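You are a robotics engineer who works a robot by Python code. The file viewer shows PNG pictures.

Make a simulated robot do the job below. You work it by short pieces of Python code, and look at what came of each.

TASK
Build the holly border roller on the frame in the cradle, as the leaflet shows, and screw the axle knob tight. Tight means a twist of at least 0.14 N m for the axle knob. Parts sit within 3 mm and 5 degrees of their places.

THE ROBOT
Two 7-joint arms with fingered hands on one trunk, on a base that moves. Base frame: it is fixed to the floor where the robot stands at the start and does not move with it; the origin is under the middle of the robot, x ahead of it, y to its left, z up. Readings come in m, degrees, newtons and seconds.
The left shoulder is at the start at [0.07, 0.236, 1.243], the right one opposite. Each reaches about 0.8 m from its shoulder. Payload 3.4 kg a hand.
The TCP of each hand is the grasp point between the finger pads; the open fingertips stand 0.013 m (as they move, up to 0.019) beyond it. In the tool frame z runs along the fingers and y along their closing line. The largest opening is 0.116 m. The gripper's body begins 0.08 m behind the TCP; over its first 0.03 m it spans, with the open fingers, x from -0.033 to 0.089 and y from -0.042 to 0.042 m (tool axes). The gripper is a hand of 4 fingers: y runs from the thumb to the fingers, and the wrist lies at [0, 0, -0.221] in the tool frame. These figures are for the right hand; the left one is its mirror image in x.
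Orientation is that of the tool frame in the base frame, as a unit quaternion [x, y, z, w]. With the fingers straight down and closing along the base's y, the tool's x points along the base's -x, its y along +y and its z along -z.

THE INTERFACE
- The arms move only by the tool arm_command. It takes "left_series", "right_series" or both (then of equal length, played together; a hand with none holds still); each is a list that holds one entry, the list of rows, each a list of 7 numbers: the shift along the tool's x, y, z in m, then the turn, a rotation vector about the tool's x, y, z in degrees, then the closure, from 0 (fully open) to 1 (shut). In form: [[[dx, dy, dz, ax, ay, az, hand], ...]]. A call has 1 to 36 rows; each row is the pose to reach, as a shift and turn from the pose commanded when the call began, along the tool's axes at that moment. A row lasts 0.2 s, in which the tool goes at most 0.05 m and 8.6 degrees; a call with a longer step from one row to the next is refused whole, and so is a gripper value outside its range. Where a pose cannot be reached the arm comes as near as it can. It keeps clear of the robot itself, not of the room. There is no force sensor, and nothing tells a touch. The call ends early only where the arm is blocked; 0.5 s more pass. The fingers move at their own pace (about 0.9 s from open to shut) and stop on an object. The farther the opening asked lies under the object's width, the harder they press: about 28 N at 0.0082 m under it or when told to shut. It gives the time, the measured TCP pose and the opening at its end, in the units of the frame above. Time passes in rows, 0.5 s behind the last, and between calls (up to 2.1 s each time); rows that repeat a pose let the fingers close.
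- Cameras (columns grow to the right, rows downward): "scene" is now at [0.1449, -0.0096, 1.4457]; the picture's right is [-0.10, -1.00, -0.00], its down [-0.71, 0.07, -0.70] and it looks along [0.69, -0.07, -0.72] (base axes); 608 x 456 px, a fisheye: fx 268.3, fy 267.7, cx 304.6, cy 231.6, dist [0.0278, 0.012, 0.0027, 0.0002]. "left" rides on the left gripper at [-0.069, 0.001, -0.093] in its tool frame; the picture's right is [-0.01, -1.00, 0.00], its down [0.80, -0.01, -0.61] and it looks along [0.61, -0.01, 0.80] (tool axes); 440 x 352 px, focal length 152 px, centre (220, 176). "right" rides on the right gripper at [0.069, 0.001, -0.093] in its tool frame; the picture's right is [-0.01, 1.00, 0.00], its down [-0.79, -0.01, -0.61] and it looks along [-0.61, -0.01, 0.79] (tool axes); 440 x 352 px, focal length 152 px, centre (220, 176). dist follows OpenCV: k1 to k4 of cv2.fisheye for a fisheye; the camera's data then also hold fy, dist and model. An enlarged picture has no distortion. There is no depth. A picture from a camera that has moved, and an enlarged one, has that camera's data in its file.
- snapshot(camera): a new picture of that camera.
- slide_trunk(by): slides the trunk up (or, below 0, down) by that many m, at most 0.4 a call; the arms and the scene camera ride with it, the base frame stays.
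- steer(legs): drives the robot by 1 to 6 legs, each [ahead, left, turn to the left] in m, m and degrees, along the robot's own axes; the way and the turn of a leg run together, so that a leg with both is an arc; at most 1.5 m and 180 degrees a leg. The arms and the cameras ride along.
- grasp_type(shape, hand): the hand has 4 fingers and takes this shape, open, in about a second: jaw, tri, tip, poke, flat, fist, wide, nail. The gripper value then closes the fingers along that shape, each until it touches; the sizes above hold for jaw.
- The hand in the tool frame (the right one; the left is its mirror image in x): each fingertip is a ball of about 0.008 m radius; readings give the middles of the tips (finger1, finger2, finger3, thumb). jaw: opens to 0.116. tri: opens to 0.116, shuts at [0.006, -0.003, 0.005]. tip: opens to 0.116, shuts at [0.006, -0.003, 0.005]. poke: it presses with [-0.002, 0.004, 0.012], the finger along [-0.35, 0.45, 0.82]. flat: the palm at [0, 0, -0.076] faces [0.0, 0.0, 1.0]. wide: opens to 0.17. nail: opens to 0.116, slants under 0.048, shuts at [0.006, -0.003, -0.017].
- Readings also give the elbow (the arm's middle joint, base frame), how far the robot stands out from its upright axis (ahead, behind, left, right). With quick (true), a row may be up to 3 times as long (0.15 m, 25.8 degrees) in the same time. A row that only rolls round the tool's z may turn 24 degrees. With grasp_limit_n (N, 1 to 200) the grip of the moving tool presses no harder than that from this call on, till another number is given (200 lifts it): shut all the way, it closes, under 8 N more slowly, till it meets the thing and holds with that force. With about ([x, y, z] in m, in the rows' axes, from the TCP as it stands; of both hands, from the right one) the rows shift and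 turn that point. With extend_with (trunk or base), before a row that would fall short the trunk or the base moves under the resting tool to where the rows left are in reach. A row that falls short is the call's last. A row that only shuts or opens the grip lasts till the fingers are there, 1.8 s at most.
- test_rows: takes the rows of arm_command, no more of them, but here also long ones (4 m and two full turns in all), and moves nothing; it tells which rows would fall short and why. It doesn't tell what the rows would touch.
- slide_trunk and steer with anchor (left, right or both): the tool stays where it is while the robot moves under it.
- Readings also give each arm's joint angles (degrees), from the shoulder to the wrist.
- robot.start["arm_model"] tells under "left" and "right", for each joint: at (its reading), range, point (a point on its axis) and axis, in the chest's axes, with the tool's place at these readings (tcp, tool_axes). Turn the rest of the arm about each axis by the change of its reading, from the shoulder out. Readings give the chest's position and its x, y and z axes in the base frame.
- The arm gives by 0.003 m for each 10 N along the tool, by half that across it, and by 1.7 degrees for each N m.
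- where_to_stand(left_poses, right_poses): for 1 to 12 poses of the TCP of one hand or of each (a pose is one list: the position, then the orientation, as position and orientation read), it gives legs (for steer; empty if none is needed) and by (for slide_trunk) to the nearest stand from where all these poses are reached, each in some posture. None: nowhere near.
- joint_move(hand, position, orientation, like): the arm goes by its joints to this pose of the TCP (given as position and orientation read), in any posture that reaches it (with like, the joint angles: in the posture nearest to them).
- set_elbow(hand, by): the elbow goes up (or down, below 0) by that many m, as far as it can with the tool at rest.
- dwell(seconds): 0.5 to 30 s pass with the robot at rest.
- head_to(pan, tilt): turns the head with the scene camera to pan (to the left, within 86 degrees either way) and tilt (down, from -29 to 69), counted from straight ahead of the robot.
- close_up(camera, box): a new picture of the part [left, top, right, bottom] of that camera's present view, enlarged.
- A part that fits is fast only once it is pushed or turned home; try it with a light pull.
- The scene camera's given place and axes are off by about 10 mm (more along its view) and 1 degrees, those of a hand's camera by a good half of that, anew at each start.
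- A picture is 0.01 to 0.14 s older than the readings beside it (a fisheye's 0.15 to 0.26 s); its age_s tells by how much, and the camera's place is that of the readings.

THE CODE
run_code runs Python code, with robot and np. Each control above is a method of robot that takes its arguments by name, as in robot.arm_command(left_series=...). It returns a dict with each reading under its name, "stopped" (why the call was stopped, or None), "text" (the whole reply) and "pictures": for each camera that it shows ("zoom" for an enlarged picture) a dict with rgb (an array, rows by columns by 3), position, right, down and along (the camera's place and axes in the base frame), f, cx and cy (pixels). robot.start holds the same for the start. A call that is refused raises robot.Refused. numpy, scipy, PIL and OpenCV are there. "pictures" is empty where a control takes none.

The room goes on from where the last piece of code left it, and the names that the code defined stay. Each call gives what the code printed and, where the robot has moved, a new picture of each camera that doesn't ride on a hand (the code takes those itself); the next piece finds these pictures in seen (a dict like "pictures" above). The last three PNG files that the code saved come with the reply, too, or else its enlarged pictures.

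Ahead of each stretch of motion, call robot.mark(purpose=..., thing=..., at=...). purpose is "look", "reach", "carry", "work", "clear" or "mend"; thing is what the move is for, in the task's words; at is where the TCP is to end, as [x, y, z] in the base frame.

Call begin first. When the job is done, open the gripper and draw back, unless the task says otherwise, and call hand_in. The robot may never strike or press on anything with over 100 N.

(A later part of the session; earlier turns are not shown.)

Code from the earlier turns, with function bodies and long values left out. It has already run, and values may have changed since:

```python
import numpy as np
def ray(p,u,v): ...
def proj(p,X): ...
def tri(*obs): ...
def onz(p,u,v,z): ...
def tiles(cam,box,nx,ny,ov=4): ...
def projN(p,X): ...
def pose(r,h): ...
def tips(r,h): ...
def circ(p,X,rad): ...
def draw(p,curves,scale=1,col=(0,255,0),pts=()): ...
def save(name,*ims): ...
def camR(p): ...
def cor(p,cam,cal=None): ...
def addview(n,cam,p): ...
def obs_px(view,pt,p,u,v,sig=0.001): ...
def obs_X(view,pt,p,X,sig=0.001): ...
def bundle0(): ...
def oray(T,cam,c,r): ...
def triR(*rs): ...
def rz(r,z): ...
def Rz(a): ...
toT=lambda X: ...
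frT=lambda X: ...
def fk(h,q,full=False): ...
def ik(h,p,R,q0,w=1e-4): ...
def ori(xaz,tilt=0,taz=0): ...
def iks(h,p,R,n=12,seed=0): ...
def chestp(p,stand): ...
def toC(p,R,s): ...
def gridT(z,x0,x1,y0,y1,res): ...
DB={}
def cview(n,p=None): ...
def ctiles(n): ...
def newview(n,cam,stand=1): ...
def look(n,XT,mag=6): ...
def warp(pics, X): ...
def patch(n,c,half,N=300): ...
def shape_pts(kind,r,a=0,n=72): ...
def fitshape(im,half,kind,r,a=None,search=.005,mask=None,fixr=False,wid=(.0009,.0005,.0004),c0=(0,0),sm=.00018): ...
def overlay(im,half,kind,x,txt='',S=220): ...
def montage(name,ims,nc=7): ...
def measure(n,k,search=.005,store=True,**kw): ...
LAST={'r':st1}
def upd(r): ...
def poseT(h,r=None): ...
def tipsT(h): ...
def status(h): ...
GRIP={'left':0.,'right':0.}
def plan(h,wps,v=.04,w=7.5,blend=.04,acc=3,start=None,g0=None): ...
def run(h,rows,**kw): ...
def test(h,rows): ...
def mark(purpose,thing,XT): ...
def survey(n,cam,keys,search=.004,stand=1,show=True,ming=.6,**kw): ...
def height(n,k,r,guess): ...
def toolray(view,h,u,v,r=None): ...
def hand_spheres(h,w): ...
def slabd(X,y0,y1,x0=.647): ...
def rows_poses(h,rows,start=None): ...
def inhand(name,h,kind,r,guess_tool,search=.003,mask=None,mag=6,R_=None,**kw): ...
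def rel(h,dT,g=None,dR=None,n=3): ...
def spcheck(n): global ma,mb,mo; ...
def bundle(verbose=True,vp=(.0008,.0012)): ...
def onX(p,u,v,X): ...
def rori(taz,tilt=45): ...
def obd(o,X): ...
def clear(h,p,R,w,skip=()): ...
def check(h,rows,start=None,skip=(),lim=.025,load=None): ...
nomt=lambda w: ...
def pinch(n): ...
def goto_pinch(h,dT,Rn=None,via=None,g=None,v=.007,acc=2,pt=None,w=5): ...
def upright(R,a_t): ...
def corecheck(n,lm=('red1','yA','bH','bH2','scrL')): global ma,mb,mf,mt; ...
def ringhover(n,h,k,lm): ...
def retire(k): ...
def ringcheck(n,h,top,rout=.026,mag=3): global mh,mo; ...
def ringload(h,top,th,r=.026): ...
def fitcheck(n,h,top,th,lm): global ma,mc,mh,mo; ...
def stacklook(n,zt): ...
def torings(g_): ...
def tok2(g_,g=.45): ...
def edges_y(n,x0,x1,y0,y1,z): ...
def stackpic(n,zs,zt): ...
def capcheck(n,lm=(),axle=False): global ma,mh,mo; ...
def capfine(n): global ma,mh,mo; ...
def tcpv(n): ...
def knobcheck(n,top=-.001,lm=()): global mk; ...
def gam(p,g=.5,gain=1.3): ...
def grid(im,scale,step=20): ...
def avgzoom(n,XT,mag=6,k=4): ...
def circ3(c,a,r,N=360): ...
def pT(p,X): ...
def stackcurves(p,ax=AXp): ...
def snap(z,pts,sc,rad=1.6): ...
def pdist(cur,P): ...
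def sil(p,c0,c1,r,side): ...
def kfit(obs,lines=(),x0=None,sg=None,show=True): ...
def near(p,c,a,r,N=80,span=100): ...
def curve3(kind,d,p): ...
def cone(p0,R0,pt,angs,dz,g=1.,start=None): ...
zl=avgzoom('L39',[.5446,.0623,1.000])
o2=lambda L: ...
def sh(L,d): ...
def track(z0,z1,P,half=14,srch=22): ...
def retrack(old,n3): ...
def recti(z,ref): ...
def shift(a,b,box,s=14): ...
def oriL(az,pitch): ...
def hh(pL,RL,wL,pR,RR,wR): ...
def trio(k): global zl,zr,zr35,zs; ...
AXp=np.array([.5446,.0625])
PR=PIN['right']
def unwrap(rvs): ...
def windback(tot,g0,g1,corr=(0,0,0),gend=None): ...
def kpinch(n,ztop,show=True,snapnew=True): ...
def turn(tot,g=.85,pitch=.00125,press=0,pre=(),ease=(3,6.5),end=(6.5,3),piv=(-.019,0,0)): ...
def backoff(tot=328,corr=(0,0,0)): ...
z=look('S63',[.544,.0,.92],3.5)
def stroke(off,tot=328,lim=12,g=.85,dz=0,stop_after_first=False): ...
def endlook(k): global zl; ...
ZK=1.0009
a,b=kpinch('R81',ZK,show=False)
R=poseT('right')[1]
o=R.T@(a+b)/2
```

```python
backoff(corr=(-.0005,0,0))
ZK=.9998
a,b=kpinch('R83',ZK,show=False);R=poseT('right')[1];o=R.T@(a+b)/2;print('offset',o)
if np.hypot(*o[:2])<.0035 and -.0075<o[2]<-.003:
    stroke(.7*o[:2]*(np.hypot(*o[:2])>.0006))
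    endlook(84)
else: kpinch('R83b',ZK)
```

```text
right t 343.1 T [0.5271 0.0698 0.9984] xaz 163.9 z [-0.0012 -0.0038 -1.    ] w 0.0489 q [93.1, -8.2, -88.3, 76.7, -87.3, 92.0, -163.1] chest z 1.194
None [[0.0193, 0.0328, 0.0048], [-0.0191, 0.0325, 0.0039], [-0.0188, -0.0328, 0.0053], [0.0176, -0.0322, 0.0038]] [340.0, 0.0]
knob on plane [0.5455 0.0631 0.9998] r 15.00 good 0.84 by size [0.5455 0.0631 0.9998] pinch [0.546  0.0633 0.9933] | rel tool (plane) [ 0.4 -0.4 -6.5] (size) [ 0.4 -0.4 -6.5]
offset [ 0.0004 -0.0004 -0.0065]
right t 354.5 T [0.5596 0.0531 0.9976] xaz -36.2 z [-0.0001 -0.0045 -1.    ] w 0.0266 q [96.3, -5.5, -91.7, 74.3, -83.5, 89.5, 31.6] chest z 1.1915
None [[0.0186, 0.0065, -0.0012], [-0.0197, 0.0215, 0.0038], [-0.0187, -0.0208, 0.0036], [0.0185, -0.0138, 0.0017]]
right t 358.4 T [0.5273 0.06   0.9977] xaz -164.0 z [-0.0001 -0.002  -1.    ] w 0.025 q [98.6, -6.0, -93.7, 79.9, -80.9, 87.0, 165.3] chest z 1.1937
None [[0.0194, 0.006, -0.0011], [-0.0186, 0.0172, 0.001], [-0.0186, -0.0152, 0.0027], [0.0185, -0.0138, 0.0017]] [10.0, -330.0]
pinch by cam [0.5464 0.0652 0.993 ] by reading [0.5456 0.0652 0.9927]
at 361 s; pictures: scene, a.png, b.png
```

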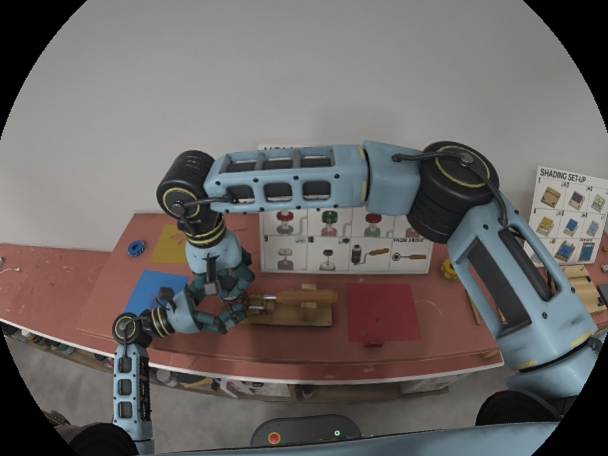

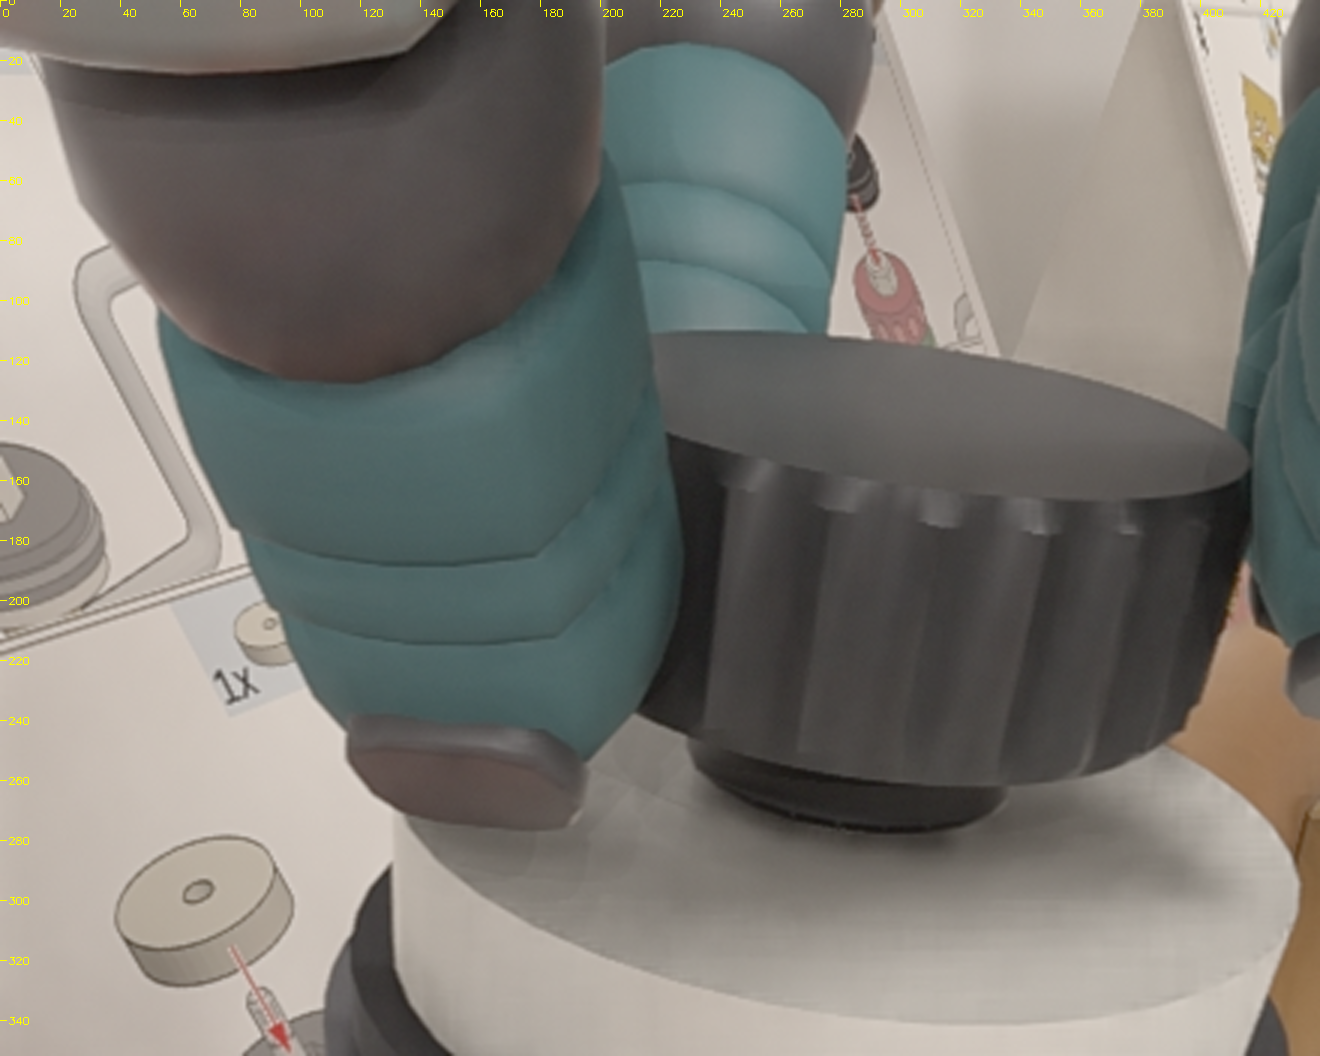

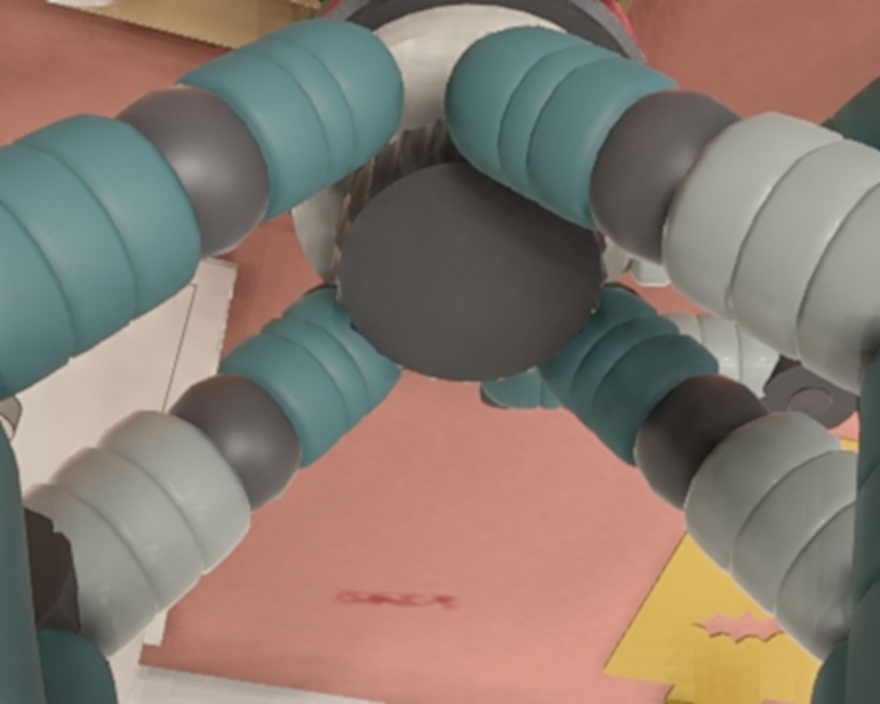

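```python
newview('S69','scene');z=look('S69',[.544,.0,.92],3.5);save('c',draw(gam(z,.7,1.25),[],1.8))
save('b',draw(DB['R84']['full'],[],2),draw(DB['L84']['full'],[],2))
z1=avgzoom('L84',[.532,.060,.985],6);z2=avgzoom('L84',[.536,.060,.955],1.8);save('a',draw(gam(z1),[],2),draw(gam(z2,.7,1.25),[],2))
status('left');print(LAST['r']['left_fingertips'])
```

```text
left t 358.4 T [0.5429 0.0689 0.9358] xaz 118.1 z [ 0.4969 -0.8672 -0.0336] w 0.0687 q [-18.2, 9.5, 12.0, 114.6, -81.8, 73.3, -171.1] chest z 1.1937
[[-0.0194, 0.0427, 0.005], [0.0186, 0.0433, 0.0058], [0.0192, -0.0435, 0.0041], [-0.0186, -0.0429, 0.0038]]
at 367 s; pictures: c.png, b.png, a.png
```

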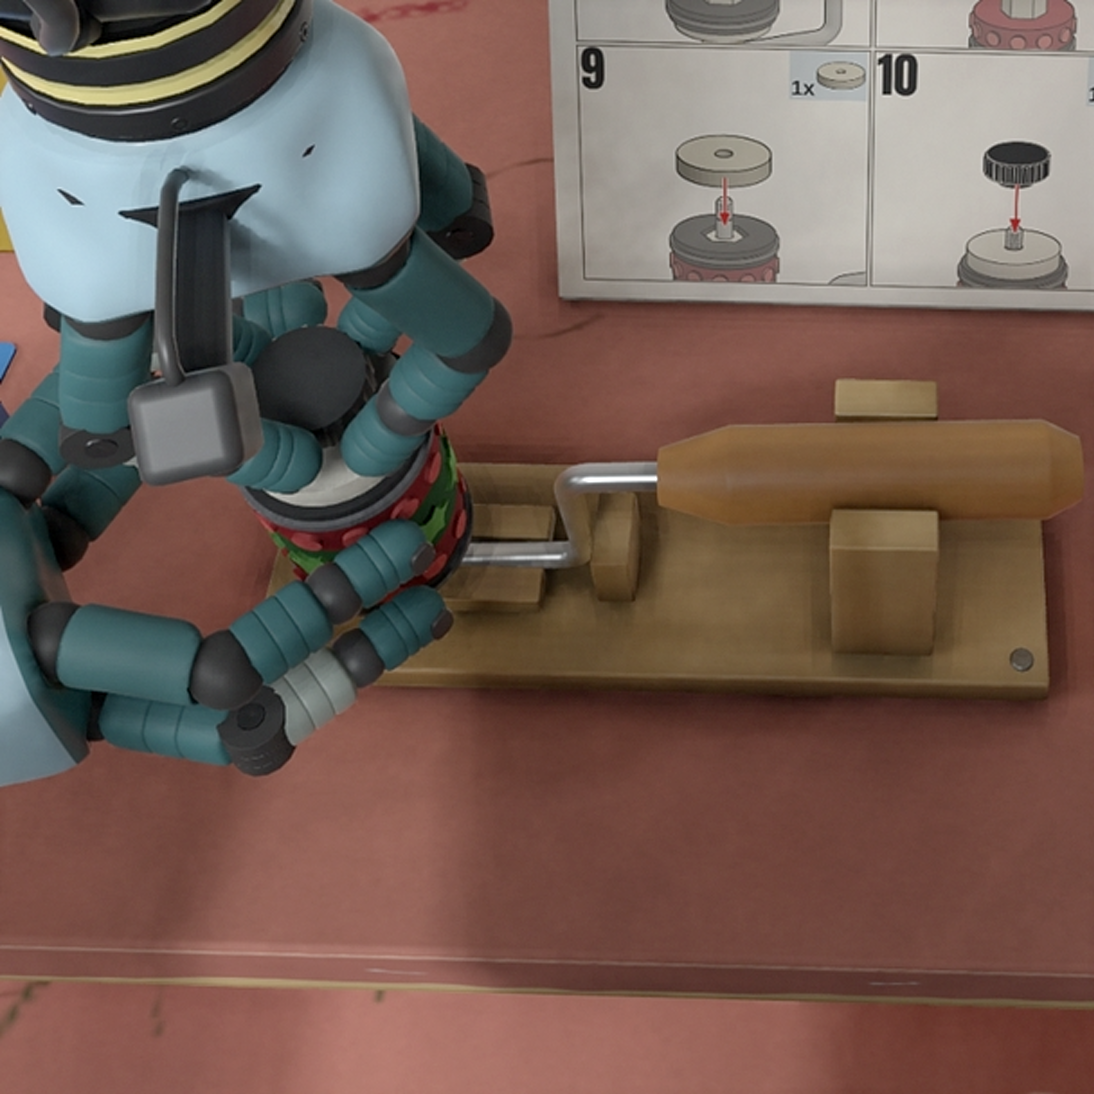

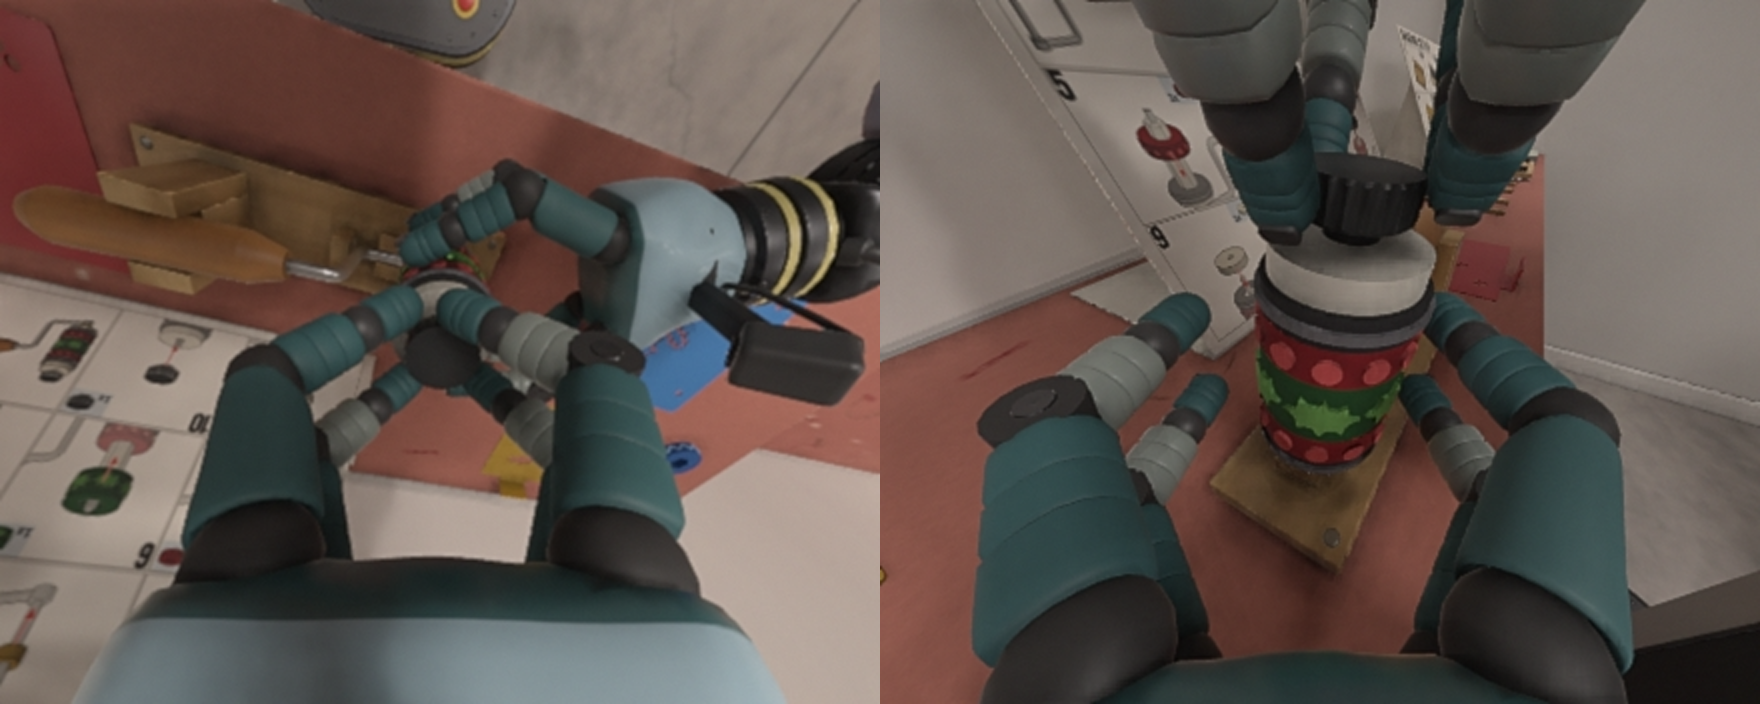

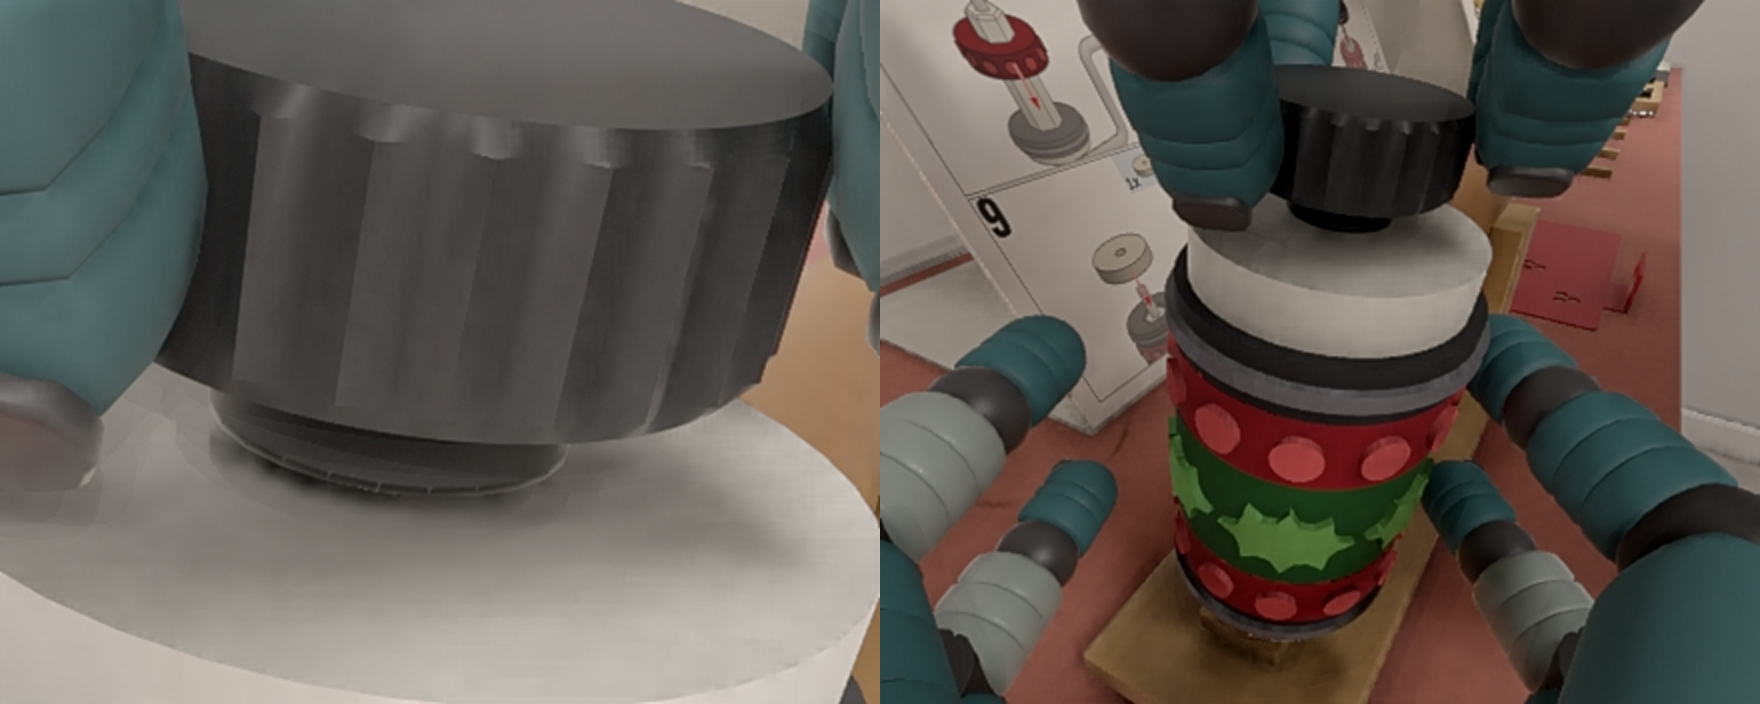

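```python
import inspect
for h in ('left','right'):
    status(h)
    print(tipsT(h))
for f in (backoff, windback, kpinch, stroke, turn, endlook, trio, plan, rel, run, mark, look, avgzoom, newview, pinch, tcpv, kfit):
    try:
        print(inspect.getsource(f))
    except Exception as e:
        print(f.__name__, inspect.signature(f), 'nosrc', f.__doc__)
```

```text
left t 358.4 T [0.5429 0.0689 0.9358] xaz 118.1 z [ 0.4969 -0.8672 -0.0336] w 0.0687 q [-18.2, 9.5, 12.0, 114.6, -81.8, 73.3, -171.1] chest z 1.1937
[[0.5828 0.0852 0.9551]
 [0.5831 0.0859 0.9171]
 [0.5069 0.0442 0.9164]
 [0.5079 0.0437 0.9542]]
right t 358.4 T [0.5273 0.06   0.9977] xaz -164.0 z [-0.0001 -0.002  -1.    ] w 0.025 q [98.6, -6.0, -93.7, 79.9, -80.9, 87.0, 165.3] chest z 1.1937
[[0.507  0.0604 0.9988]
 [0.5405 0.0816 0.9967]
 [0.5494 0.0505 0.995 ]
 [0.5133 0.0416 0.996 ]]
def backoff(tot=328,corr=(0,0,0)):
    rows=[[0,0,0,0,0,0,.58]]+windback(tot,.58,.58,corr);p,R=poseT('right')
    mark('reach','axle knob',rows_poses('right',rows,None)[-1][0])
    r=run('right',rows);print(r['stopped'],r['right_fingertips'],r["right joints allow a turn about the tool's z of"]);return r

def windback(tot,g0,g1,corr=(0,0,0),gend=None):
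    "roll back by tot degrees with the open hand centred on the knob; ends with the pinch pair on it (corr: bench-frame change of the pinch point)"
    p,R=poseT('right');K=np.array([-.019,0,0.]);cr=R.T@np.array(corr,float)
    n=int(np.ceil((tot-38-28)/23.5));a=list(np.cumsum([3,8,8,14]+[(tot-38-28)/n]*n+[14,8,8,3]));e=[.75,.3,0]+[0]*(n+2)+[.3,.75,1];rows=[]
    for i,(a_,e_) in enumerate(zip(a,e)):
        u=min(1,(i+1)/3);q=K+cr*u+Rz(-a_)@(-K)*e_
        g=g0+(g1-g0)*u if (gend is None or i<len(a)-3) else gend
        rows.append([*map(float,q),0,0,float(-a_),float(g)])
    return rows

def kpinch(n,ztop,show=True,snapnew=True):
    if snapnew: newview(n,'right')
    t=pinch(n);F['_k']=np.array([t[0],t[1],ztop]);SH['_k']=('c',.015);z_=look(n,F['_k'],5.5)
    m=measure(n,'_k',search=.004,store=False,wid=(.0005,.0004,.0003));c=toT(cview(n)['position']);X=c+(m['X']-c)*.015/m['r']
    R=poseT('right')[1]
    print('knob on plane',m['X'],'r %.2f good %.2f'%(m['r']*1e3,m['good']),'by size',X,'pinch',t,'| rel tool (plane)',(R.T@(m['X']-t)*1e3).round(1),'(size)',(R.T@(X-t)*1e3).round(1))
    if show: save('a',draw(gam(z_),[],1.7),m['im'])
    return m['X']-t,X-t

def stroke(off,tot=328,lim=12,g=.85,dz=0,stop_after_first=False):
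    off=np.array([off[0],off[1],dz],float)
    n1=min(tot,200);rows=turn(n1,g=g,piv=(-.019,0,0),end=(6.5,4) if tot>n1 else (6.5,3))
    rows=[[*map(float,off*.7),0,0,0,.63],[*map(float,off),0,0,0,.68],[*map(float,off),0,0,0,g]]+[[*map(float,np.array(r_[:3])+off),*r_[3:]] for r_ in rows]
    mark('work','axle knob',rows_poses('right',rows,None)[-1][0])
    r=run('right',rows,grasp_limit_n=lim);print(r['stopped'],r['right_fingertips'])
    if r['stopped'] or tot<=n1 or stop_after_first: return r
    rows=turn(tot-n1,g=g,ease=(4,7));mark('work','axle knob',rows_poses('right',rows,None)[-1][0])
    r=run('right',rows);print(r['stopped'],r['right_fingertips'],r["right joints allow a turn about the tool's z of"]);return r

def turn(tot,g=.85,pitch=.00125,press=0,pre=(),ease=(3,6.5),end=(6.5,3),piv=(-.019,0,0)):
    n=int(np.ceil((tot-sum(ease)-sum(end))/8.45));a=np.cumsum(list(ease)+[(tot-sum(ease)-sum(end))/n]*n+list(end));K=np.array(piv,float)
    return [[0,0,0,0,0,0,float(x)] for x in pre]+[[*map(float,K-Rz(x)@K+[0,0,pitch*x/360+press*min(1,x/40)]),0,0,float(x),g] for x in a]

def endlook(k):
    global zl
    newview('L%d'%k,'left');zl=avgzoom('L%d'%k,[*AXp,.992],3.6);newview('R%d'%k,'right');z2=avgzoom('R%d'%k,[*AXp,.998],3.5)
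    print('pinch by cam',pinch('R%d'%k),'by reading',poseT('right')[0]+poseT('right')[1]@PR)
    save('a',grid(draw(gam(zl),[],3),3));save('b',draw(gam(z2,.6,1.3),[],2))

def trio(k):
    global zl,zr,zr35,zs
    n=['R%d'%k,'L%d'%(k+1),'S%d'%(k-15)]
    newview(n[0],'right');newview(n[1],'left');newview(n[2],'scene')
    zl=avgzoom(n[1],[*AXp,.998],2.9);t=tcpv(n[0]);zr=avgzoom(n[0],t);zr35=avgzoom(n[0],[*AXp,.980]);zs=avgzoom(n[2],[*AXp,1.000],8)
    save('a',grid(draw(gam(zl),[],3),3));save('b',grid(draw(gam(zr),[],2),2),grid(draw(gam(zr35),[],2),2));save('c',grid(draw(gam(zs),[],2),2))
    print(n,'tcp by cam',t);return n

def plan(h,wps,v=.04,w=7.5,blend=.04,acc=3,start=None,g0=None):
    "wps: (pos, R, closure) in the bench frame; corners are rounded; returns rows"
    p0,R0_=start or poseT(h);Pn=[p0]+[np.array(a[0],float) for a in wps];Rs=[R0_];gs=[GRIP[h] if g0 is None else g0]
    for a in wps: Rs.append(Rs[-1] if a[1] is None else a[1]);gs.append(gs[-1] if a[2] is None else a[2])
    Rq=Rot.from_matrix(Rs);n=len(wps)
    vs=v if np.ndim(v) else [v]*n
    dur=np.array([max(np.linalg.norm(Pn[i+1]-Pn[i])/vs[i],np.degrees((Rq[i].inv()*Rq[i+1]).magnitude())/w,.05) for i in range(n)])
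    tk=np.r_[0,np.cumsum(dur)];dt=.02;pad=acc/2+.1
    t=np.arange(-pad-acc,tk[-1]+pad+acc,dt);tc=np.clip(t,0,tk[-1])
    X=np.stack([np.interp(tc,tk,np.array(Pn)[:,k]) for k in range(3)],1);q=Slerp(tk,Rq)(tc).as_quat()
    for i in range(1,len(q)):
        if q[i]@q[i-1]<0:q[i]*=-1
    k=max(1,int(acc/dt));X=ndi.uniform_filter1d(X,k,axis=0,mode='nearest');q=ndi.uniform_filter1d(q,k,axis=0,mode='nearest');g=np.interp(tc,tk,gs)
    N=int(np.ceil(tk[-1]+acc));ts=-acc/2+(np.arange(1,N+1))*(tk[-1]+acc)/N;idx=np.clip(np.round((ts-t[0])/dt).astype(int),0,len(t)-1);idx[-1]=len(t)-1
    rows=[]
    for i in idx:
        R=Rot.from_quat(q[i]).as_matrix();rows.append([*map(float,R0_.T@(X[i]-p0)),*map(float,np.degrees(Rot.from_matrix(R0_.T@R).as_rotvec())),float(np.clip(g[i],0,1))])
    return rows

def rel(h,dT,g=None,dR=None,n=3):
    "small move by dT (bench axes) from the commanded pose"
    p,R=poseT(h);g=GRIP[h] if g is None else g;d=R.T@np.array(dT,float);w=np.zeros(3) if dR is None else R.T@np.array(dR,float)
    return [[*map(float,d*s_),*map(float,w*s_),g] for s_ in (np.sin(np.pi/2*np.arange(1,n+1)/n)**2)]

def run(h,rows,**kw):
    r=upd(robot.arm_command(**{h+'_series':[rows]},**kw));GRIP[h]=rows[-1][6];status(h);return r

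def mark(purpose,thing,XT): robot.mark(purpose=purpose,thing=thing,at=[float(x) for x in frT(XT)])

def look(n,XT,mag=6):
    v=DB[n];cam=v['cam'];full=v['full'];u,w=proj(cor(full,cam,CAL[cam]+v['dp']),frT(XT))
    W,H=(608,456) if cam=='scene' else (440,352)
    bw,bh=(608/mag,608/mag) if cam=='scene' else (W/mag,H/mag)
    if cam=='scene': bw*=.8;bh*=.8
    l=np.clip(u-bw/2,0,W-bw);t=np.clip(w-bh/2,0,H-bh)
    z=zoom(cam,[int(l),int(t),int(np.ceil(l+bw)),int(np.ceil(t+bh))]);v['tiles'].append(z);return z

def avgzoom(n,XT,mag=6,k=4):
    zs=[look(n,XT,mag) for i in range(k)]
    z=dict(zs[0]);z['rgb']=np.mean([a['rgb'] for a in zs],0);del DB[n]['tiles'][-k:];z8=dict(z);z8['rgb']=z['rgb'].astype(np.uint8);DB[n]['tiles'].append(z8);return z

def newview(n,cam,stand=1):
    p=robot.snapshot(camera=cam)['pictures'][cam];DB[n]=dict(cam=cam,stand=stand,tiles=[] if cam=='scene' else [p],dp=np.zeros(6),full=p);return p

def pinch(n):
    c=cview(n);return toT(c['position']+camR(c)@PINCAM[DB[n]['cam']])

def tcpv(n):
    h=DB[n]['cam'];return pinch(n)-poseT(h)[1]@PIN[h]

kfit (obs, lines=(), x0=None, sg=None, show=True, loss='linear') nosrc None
at 367 s; pictures: none, as the robot has not moved
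```

```python
trio(86)
```

```text
['R86', 'L87', 'S71'] tcp by cam [0.528  0.06   0.9981]
at 373 s; pictures: a.png, b.png, c.png
```

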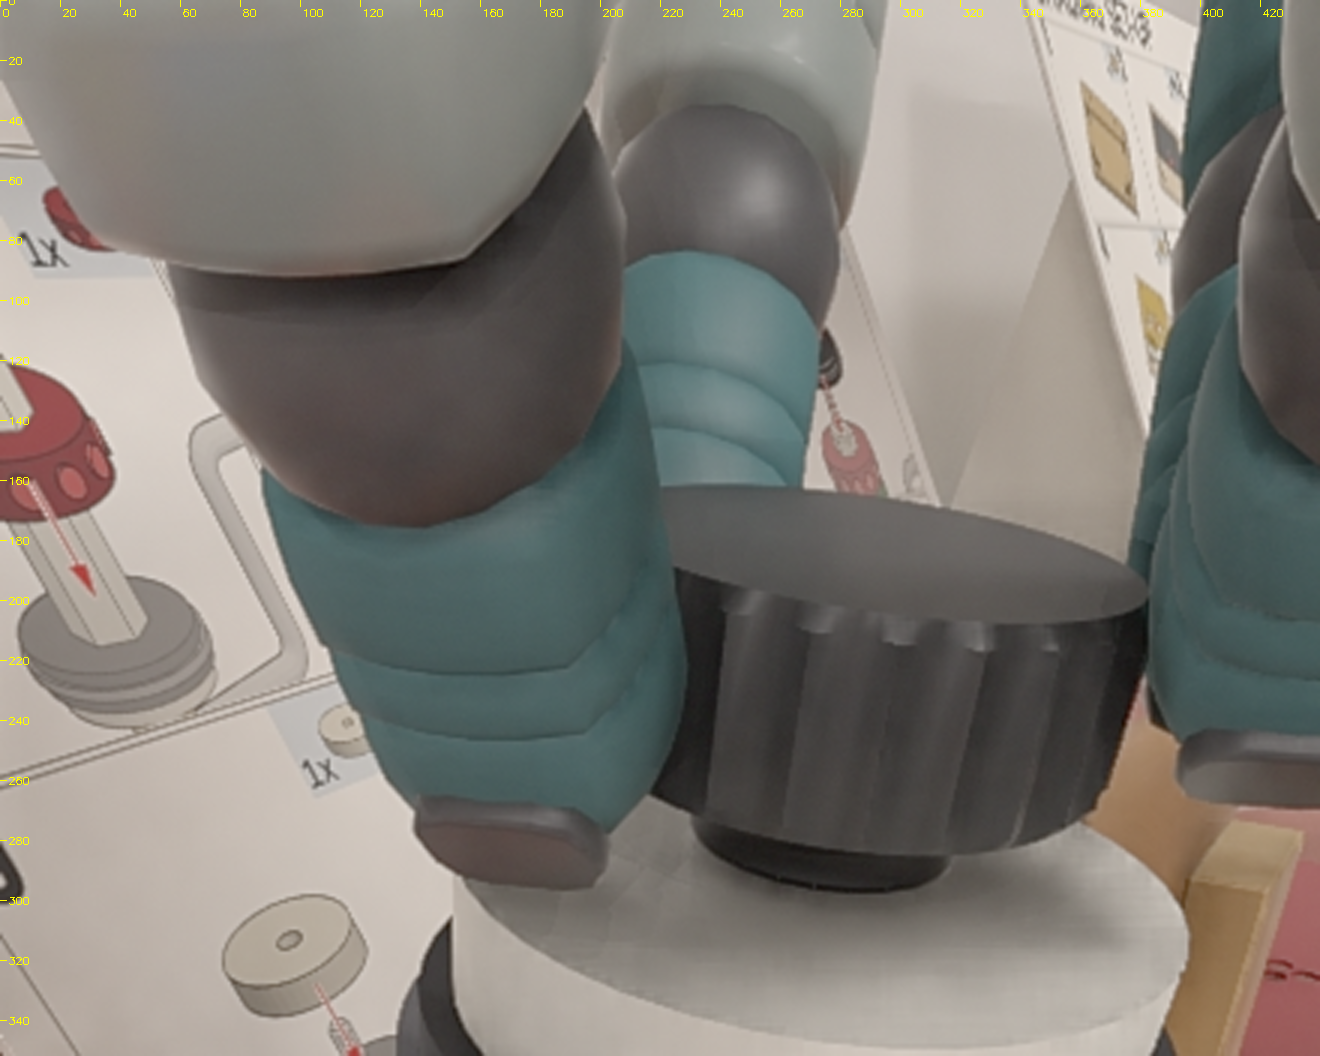

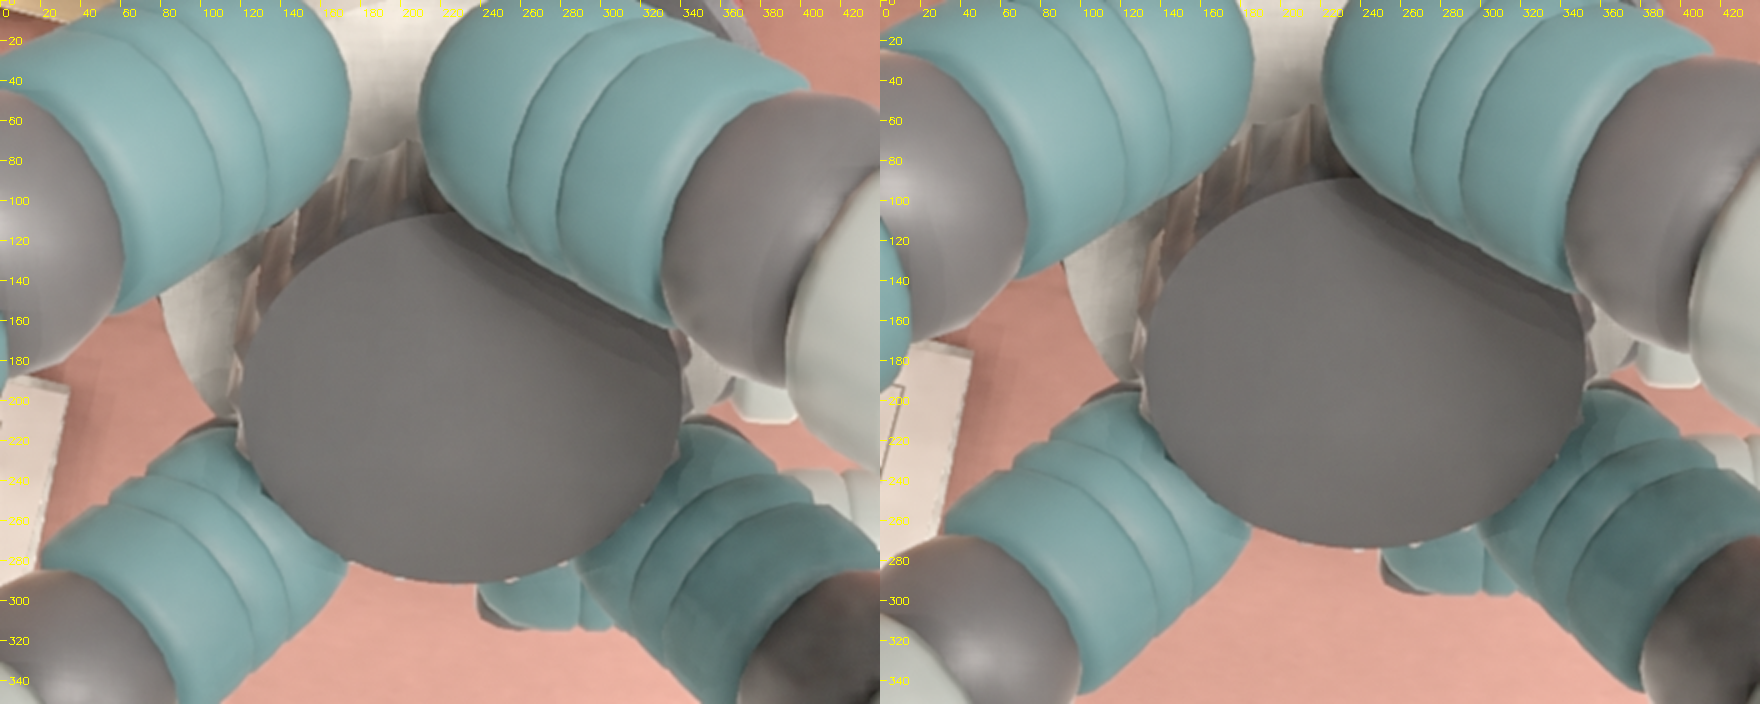

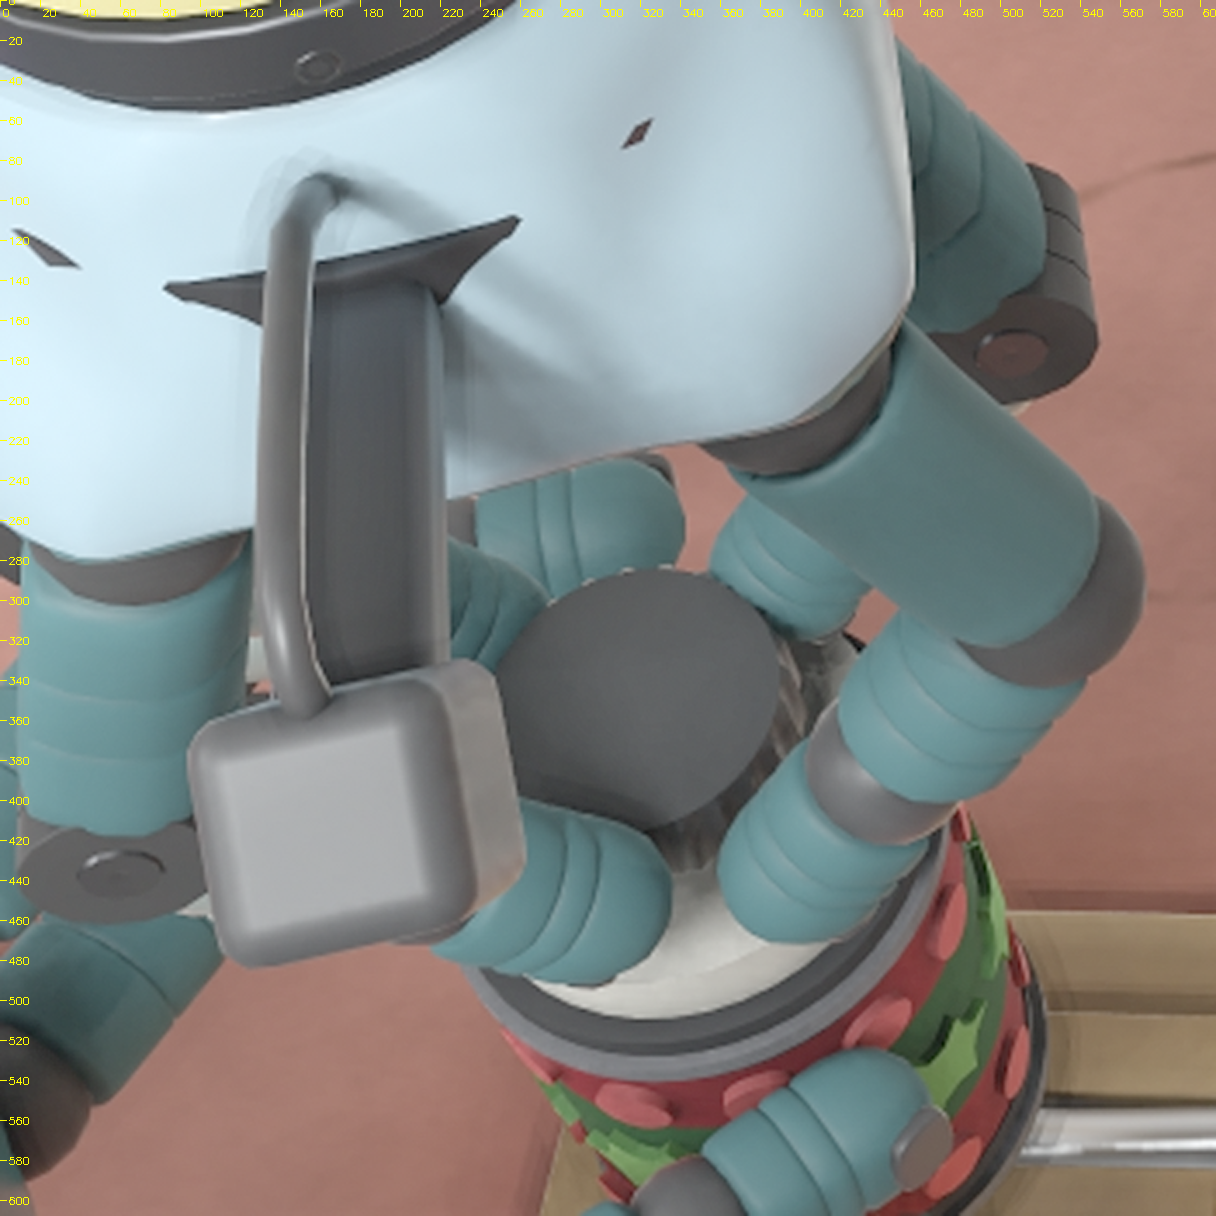

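```python
pR,RR=poseT('right');pL,RL=poseT('left')
d=RR.T@np.array([.0125,.002,0])
s=np.sin(np.pi/2*np.arange(1,6)/5)**2
rr=[[*map(float,d*x),0,0,0,.85] for x in s]+[[*map(float,d),0,0,0,.85]]*2
gl=[.40,.40,.44,.50,.56,.62,.68]
rl=[[0,0,0,0,0,0,g] for g in gl]
print(rr,GRIP)
mark('mend','roller frame',pR+RR@d)
r=upd(robot.arm_command(left_series=[rl],right_series=[rr],grasp_limit_n=12));GRIP['left']=.68
print(r['stopped']);status('left');status('right');print(r['left_fingertips'],r['right_fingertips'])
trio(88)
```

```text
[[-0.0012001121845680502, -0.000144881113818384, -4.4898836169794094e-07, 0, 0, 0, 0.85], [-0.0043420466740800925, -0.0005241847941228554, -1.624455153176282e-06, 0, 0, 0, 0.85], [-0.008225691283968078, -0.0009930299270950302, -3.077412012737082e-06, 0, 0, 0, 0.85], [-0.01136762577348012, -0.0013723336073995015, -4.252878804215423e-06, 0, 0, 0, 0.85], [-0.012567737958048171, -0.0015172147212178856, -4.701867165913364e-06, 0, 0, 0, 0.85], [-0.012567737958048171, -0.0015172147212178856, -4.701867165913364e-06, 0, 0, 0, 0.85], [-0.012567737958048171, -0.0015172147212178856, -4.701867165913364e-06, 0, 0, 0, 0.85]] {'left': 0.4, 'right': 0.85}
None
left t 375.8 T [0.5424 0.0687 0.936 ] xaz 120.5 z [ 0.5011 -0.8647 -0.0331] w 0.0485 q [-18.1, 9.5, 12.0, 114.5, -81.8, 73.3, -171.0] chest z 1.1928
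right t 375.8 T [0.5398 0.0611 0.9975] xaz -163.9 z [ 0.  0. -1.] w 0.0172 q [98.3, -6.7, -93.8, 76.6, -80.9, 87.3, 162.5] chest z 1.1928
[[-0.0189, 0.0312, 0.0036], [0.0189, 0.0308, 0.0052], [0.0192, -0.0314, 0.0039], [-0.0196, -0.033, 0.0044]] [[0.019, 0.018, 0.0046], [-0.0192, 0.0178, 0.0054], [-0.0192, -0.0176, 0.0048], [0.0178, -0.0183, 0.0047]]
['R88', 'L89', 'S73'] tcp by cam [0.5402 0.0608 0.9972]
at 376 s; pictures: scene, a.png, b.png, c.png
```

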